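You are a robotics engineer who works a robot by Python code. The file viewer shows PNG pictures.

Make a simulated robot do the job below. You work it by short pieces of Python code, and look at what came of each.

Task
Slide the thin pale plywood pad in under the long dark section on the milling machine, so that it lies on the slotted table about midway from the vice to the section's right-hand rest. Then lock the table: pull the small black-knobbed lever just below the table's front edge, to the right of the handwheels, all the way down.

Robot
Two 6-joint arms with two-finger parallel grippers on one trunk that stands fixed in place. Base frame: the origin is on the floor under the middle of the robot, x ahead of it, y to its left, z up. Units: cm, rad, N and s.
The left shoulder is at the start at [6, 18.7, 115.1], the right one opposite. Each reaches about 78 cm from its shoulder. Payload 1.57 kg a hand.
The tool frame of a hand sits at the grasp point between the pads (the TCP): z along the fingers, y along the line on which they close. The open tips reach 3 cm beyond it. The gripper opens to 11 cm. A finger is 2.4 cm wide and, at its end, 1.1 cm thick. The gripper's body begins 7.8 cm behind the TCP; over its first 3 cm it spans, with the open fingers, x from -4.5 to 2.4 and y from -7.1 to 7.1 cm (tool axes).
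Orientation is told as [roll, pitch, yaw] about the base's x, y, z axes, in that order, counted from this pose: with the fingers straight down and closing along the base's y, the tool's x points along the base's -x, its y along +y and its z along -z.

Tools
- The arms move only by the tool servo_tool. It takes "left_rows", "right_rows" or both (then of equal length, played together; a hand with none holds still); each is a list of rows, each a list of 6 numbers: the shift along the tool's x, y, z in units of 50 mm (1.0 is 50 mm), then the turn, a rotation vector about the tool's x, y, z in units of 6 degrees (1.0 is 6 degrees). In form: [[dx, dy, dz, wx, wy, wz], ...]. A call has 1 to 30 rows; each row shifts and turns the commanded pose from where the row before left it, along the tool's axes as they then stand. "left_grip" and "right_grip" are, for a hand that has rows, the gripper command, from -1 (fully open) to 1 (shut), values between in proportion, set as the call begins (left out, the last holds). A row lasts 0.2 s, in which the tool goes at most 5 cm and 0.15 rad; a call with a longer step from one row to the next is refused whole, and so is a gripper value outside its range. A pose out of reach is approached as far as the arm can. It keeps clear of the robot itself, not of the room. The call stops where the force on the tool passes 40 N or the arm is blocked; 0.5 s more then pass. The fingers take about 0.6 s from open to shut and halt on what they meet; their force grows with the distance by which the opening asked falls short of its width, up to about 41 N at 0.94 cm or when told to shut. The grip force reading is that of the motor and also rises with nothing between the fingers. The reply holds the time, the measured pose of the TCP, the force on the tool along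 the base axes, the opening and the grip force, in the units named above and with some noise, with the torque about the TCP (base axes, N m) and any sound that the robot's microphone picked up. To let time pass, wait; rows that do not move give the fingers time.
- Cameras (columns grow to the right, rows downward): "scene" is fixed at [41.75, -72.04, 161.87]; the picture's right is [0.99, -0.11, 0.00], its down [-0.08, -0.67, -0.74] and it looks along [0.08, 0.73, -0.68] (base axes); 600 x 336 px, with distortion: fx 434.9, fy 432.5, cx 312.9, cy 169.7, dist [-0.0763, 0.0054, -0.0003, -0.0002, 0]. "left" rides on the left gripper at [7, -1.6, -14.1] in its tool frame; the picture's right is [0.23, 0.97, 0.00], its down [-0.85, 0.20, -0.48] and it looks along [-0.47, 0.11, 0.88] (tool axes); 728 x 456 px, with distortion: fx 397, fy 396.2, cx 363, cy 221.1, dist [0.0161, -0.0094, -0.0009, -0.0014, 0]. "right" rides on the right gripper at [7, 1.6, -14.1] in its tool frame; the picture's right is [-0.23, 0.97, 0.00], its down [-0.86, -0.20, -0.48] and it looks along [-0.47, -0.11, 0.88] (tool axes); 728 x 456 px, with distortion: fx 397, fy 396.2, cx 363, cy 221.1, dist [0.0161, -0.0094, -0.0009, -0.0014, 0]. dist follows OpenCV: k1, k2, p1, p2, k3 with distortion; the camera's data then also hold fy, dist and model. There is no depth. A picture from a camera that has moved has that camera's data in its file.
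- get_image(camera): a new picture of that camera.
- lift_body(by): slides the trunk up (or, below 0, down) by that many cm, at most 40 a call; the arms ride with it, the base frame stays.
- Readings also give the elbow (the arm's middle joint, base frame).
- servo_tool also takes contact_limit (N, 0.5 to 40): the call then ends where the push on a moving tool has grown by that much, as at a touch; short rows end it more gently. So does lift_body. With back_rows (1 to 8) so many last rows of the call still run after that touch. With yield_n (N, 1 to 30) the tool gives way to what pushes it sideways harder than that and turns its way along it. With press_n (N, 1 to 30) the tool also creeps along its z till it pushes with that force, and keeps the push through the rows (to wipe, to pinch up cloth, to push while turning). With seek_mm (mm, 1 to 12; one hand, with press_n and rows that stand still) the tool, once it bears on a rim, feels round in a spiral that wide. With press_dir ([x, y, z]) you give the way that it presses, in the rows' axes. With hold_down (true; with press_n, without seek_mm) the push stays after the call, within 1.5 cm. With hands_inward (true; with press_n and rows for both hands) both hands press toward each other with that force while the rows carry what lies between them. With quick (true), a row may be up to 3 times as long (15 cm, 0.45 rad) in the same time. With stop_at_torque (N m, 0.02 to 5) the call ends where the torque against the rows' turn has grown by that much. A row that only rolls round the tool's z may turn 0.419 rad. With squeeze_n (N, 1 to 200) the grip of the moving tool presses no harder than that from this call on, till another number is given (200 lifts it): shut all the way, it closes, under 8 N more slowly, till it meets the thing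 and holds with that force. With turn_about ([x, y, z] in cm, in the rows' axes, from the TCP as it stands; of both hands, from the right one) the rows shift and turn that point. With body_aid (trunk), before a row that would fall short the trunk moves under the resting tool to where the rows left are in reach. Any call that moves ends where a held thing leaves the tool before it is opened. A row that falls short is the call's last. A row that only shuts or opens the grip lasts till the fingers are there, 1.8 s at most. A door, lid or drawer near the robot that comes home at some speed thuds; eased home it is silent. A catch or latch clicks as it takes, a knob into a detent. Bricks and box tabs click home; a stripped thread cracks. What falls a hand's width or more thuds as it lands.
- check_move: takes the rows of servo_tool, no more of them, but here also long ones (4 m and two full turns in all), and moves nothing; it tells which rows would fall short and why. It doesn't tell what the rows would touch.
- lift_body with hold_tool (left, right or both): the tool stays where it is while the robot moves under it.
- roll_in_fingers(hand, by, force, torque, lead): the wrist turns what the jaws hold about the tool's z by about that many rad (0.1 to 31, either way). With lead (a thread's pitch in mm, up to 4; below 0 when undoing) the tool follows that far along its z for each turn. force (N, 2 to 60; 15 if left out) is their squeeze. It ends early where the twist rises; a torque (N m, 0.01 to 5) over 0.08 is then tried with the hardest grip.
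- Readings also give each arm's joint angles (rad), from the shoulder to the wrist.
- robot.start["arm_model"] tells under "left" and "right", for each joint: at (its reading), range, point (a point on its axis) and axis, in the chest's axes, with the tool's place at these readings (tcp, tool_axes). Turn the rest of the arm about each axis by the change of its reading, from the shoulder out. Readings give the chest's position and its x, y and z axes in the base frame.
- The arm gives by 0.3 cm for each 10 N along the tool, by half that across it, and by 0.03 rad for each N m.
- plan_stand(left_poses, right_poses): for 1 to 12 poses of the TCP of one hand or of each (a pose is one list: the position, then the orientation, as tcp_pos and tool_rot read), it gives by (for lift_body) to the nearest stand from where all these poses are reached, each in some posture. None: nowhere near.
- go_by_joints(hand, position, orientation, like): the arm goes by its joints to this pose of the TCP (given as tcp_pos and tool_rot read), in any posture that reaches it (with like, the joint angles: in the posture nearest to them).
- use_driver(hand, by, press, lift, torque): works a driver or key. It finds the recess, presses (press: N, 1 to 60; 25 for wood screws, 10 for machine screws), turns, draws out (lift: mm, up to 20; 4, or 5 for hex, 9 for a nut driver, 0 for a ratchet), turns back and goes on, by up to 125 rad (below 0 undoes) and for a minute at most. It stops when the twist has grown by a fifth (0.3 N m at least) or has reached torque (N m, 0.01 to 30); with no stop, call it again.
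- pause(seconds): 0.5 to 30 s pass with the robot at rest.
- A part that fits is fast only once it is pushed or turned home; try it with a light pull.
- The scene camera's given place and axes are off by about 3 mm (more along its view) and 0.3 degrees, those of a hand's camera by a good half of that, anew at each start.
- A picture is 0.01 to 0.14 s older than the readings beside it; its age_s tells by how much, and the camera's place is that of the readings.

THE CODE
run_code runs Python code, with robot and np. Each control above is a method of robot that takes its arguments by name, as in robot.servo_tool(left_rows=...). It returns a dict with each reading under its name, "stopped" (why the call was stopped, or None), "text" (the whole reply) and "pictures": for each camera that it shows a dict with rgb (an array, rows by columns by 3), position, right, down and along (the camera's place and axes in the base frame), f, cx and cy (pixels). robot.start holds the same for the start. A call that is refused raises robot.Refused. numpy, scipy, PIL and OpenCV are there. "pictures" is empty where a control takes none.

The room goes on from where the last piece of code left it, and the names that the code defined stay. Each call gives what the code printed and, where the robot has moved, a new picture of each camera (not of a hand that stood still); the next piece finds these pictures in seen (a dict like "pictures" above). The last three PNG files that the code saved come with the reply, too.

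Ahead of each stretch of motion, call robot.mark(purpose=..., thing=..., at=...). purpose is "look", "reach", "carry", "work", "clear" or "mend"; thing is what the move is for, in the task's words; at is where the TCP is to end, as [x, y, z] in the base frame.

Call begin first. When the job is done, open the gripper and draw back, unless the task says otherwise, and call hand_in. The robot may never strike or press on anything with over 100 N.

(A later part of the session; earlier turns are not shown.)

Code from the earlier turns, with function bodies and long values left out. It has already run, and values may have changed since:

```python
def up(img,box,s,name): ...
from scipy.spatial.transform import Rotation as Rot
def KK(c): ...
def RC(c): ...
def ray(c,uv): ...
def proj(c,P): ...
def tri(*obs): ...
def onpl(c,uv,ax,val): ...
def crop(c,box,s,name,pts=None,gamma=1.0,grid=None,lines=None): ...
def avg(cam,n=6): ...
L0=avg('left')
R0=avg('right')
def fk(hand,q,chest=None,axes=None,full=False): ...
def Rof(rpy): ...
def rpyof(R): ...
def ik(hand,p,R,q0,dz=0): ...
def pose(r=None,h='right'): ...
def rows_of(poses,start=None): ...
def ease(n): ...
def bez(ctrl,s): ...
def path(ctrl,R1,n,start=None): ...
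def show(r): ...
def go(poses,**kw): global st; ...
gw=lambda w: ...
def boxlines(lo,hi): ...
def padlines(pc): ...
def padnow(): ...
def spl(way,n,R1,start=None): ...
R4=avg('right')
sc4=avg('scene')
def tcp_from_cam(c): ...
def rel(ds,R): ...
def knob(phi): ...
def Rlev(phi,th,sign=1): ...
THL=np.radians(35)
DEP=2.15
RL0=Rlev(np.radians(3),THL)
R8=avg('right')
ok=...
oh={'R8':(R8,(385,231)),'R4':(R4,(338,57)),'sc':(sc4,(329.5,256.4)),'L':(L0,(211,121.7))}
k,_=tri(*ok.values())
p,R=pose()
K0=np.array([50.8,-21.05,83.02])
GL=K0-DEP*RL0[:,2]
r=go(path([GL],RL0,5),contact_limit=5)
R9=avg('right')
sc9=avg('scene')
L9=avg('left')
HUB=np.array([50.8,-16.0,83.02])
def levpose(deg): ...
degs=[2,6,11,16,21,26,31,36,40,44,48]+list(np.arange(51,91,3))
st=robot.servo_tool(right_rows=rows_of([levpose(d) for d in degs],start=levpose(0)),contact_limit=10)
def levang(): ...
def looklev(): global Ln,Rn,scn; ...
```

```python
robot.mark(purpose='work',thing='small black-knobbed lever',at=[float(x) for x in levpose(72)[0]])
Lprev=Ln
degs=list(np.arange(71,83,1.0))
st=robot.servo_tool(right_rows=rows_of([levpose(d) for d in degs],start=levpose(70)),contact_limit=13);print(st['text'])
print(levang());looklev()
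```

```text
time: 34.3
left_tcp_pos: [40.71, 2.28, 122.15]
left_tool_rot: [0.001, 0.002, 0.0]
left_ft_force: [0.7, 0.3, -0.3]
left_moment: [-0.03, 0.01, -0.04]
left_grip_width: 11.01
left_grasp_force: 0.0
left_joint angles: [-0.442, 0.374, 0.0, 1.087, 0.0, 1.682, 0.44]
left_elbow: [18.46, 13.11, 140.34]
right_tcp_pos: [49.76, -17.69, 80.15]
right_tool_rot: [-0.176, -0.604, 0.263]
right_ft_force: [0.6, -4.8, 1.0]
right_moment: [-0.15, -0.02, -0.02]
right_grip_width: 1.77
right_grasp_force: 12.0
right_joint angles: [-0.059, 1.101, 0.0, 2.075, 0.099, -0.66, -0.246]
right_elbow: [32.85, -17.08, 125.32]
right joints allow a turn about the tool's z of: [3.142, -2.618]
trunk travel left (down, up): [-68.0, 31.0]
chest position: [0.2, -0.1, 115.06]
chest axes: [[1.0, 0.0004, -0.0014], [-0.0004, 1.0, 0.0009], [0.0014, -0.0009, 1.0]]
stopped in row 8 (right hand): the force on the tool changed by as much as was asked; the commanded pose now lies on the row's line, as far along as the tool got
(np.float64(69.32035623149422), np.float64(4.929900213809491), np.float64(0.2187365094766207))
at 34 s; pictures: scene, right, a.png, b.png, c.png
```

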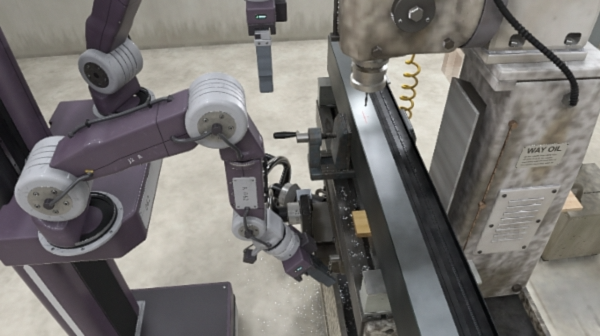

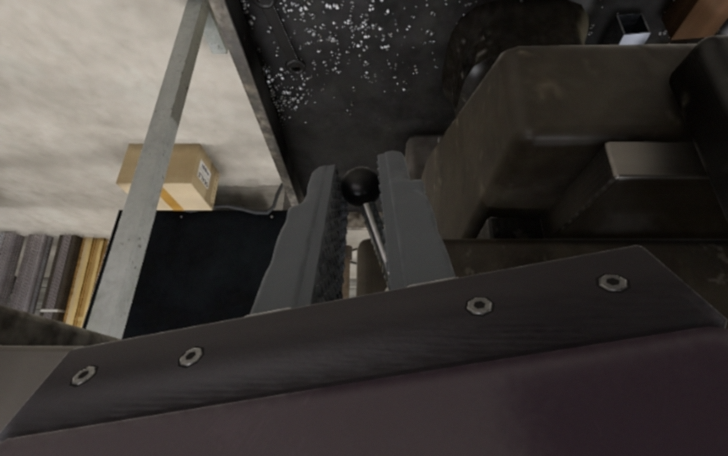

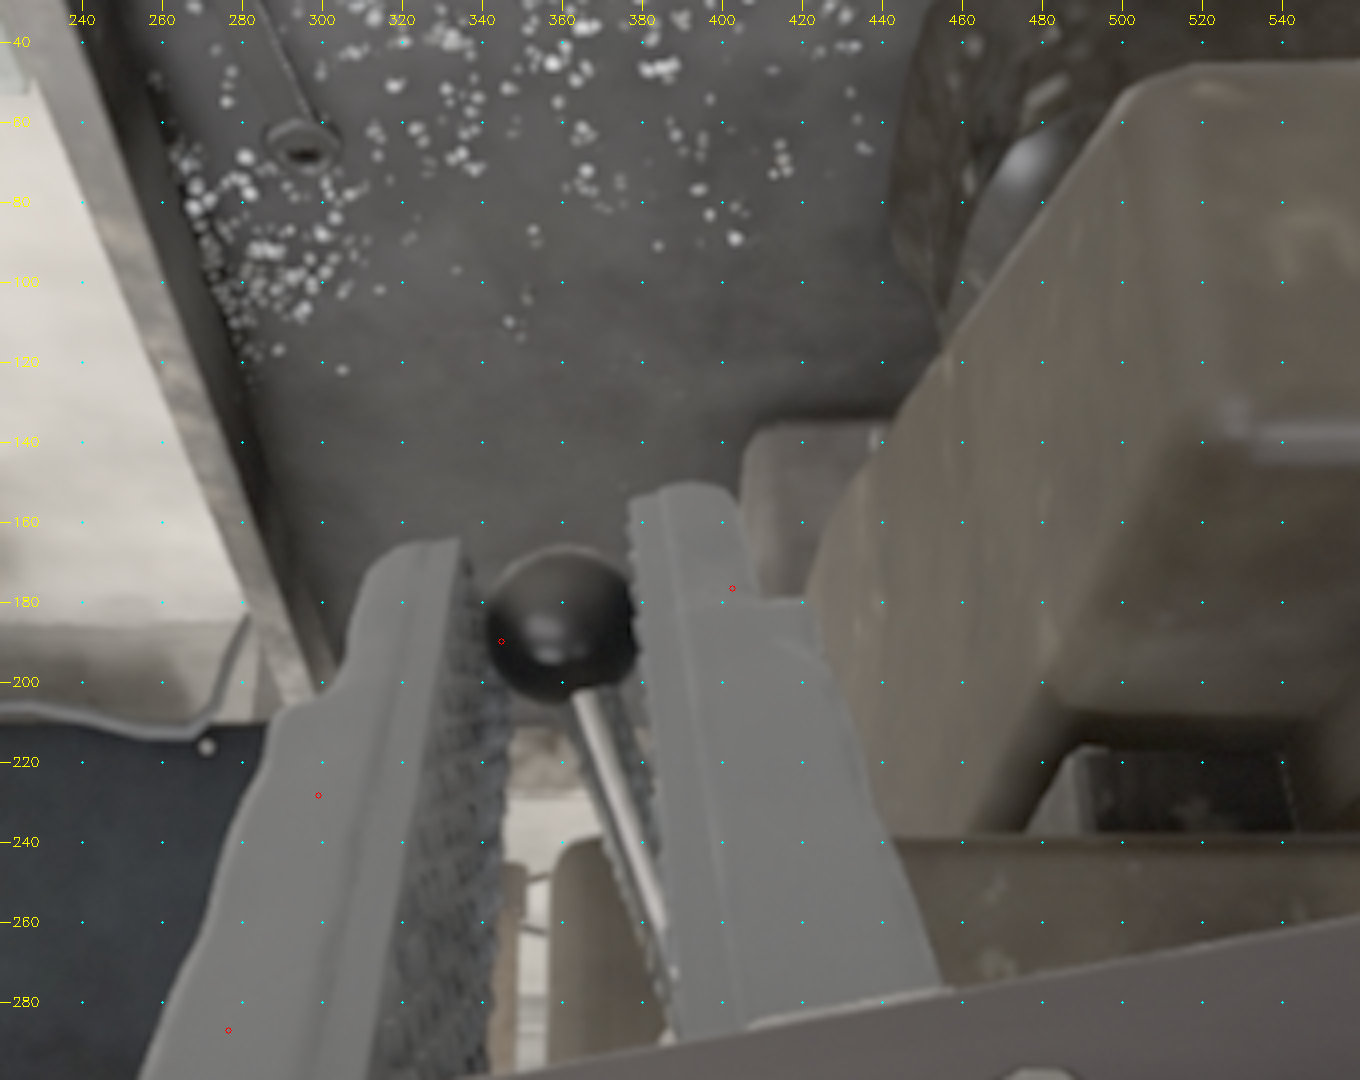

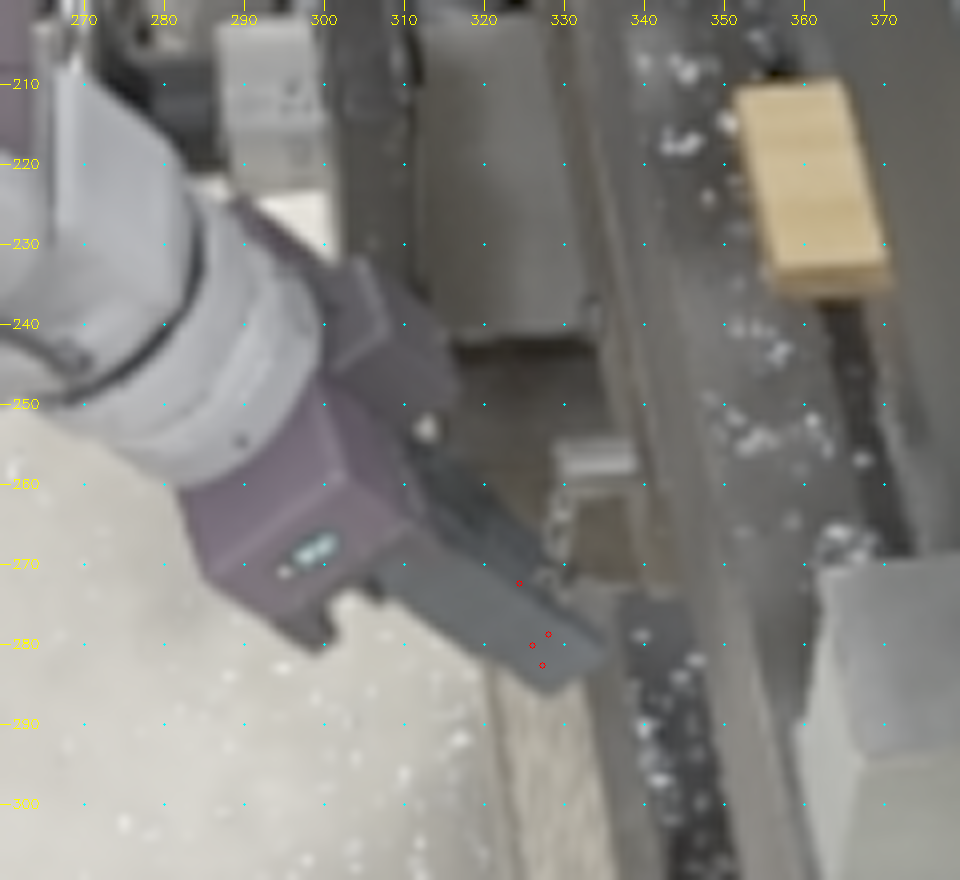

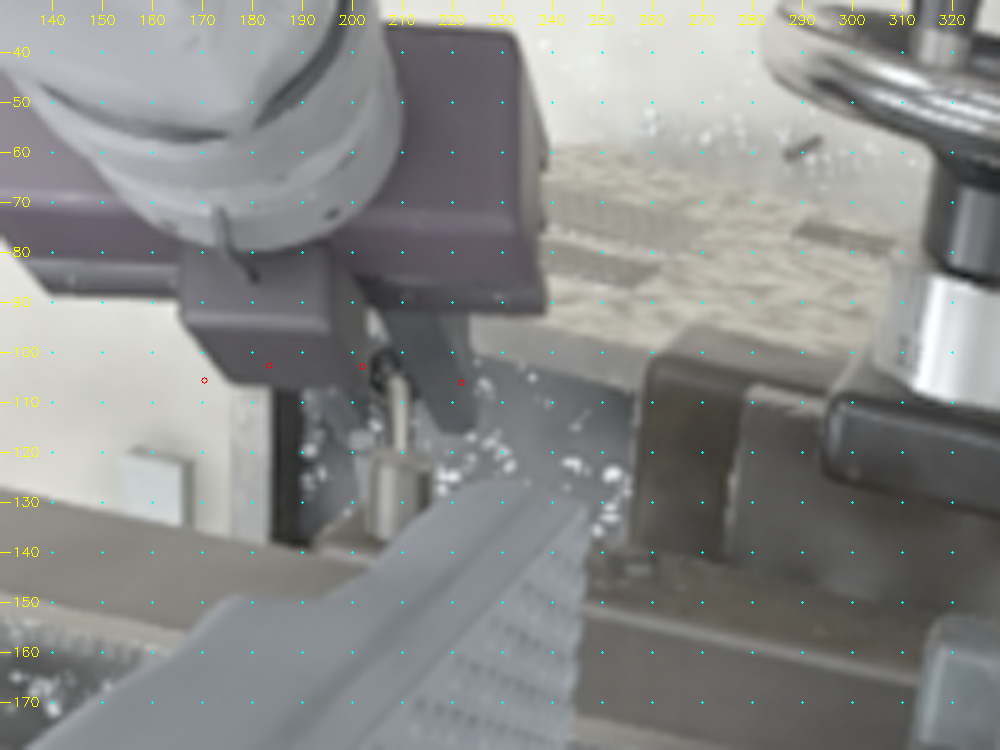

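```python
END=np.array([41.5,-21.0,94.0])
robot.mark(purpose='clear',thing='small black-knobbed lever',at=[float(x) for x in END])
st=robot.servo_tool(right_rows=[[0]*6],right_grip=gw(4.5),squeeze_n=200);print(st['right_grip_width'],st['right_ft_force'],st['right_tcp_pos'])
p,R=pose()
pp=path([p-7*R[:,2],END],R,10)
ck=robot.check_move(right_rows=rows_of(pp))['text'];print(ck)
if st['right_grip_width']>4 and ck.startswith('every row'):
    go(pp)
looklev()
crop(Rn,(100,0,640,330),2,'a.png',gamma=0.55,grid=20,pts=[knob(np.radians(a)) for a in (0,30,60,70,90)])
```

```text
4.48 [-0.6, 0.0, -0.3] [49.72, -17.73, 80.16]
right hand would fall short: row 9 (row 9: joint 3 at its end (1 is at the shoulder); short by 0.8 cm and 0.0 rad; the last pose is in reach with the trunk moved by 5.0 cm; with body_aid the robot looks for a place from which the rows are in reach)
at 36 s; pictures: scene, right, b.png, c.png, a.png
```

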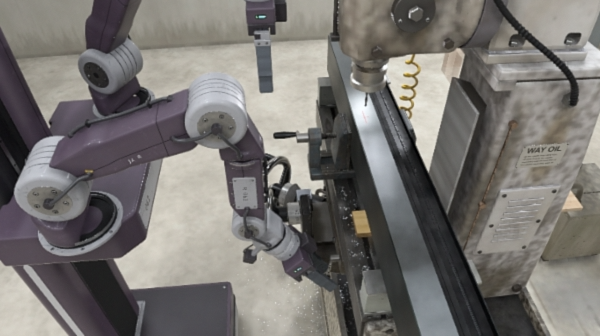

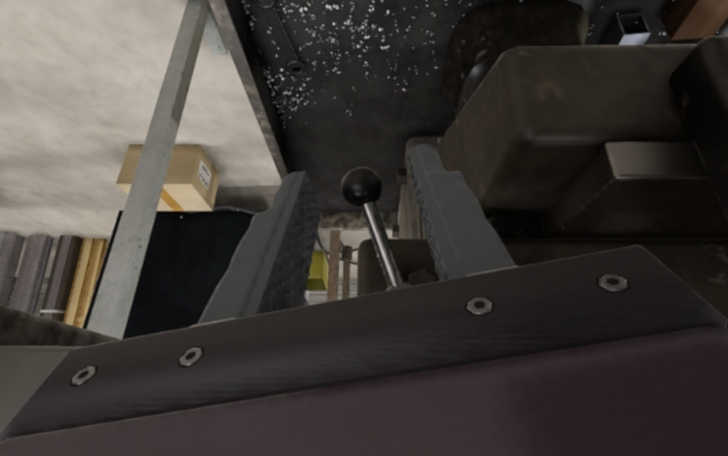

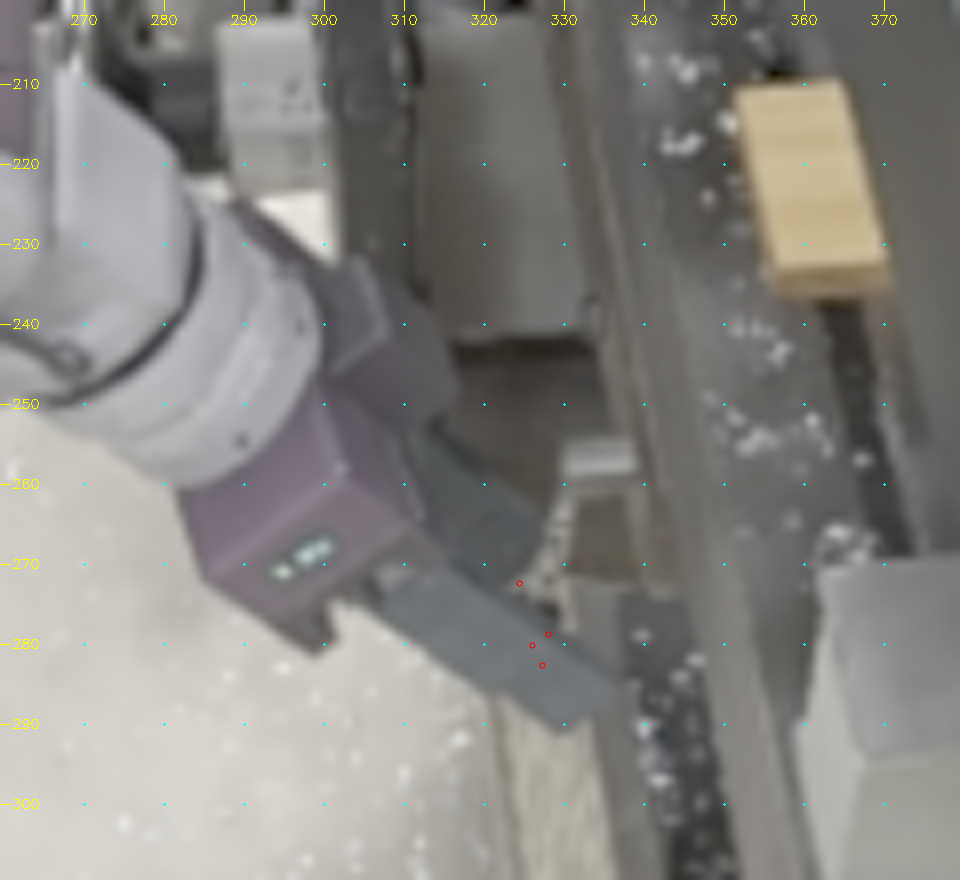

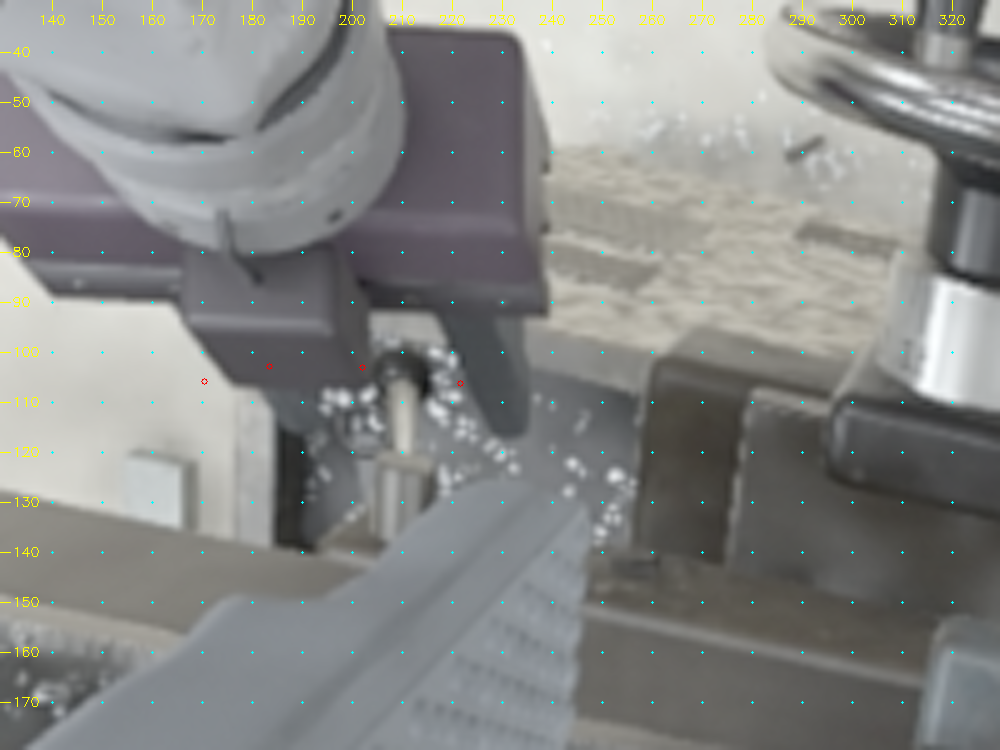

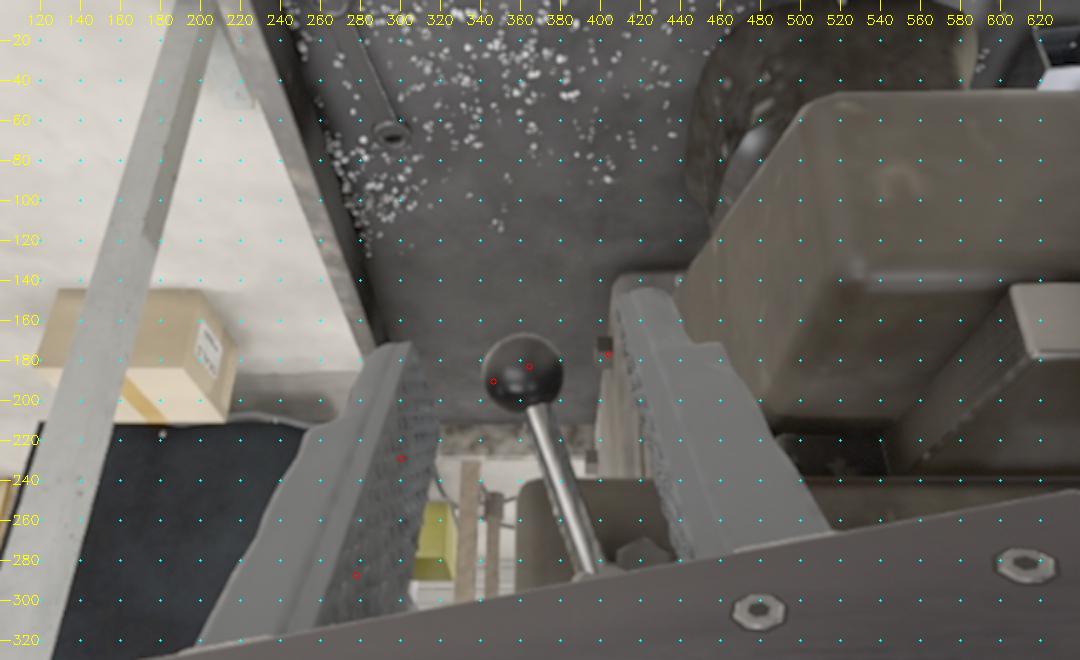

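```python
END=np.array([42.0,-22.0,94.0]);R_end=Rot.from_euler('y',8,degrees=True).as_matrix()@R
pp=path([p-7*R[:,2],END],R_end,10)
ck=robot.check_move(right_rows=rows_of(pp))['text'];print(ck)
if ck.startswith('every row'):
    robot.mark(purpose='clear',thing='small black-knobbed lever',at=[float(x) for x in END])
    go(pp)
looklev()
crop(Rn,(100,0,640,330),2,'a.png',gamma=0.55,grid=20,pts=[knob(np.radians(a)) for a in (0,30,60,70,90)])
crop(scn,(225,110,425,320),5,'b.png',gamma=0.65,lines=boxlines((56.8,-18.4,92.6),(68.8,-12.35,94.1)))
```

```text
every row is in reach
time: 38.1
left_tcp_pos: [40.72, 2.28, 122.13]
left_tool_rot: [0.001, 0.002, 0.0]
left_ft_force: [0.4, -0.9, 0.7]
left_moment: [0.01, -0.03, -0.01]
left_grip_width: 11.01
left_grasp_force: 0.1
left_joint angles: [-0.44, 0.377, 0.0, 1.084, 0.0, 1.682, 0.44]
left_elbow: [18.42, 12.97, 140.54]
right_tcp_pos: [42.06, -21.89, 93.81]
right_tool_rot: [-0.131, -0.475, 0.242]
right_ft_force: [0.5, 0.8, 0.0]
right_moment: [0.05, 0.0, -0.04]
right_grip_width: 4.48
right_grasp_force: 0.1
right_joint angles: [0.108, 0.468, 0.0, 2.452, -0.127, -0.271, -0.188]
right_elbow: [21.92, -20.37, 139.24]
right joints allow a turn about the tool's z of: [3.142, -2.793]
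trunk travel left (down, up): [-67.9, 31.1]
chest position: [0.13, -0.05, 115.14]
chest axes: [[1.0, 0.0, -0.0011], [0.0, 1.0, 0.0007], [0.0011, -0.0007, 1.0]]
at 38 s; pictures: scene, right, c.png, a.png, b.png
```

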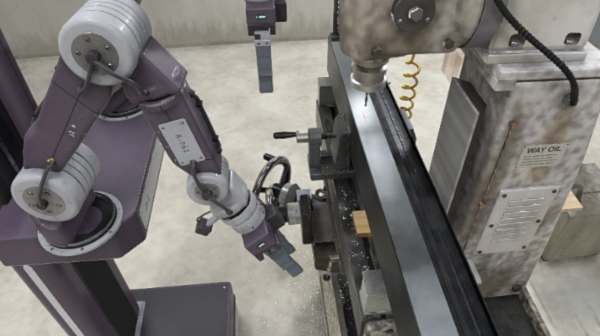

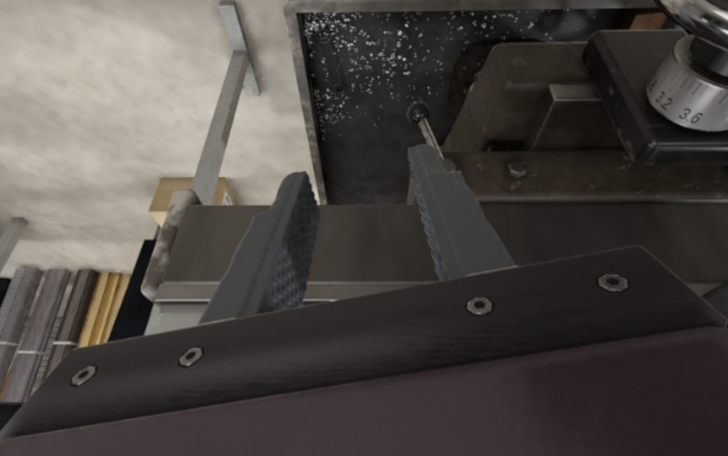

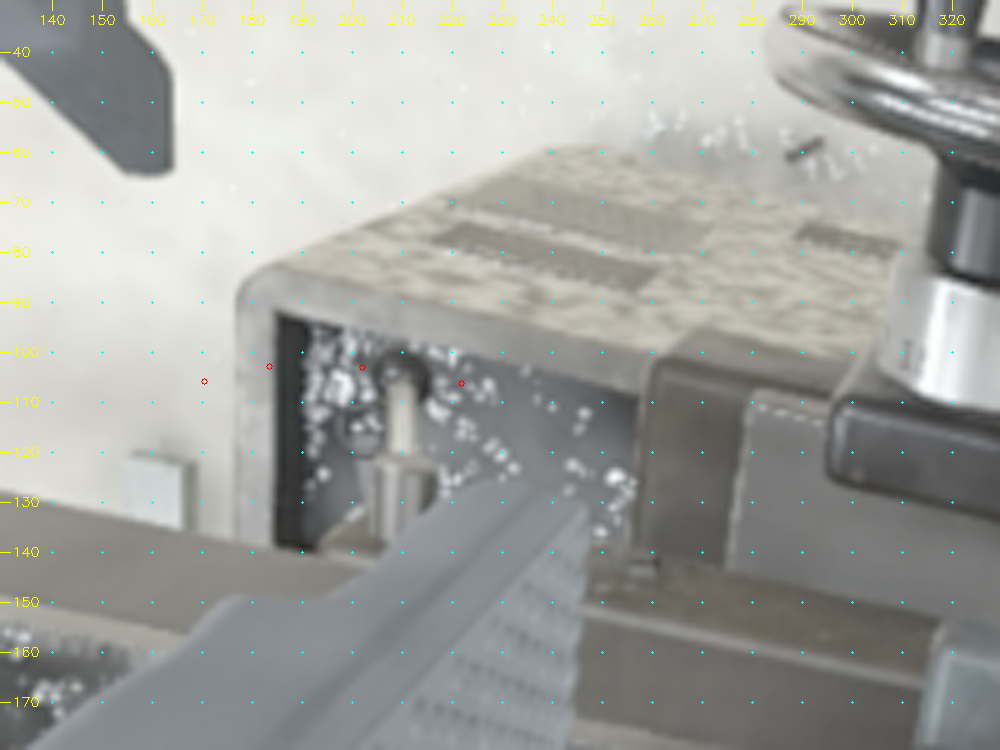

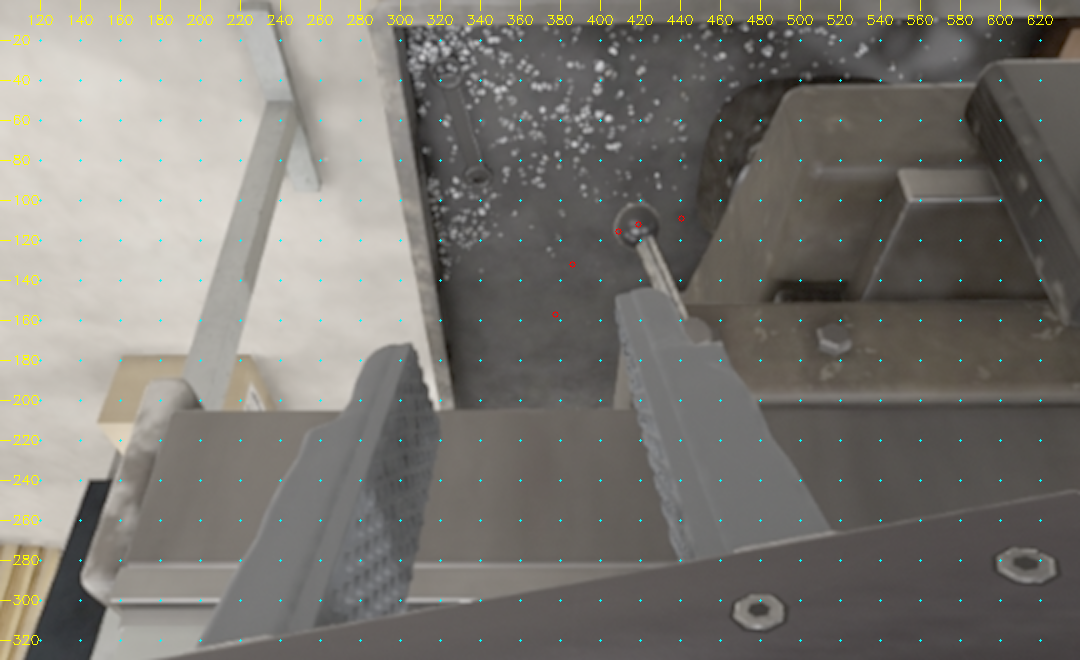

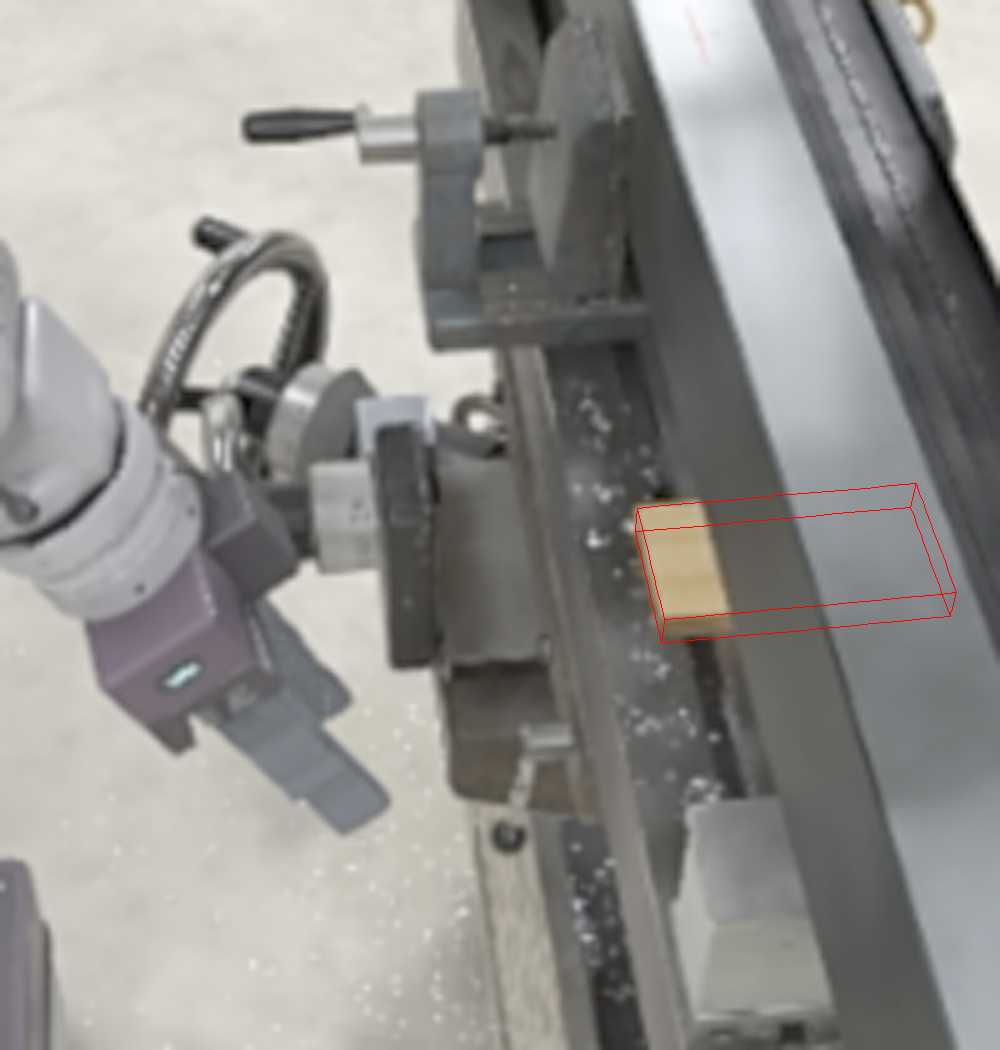

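Request:
hand_in()

```text
Handed in.
```

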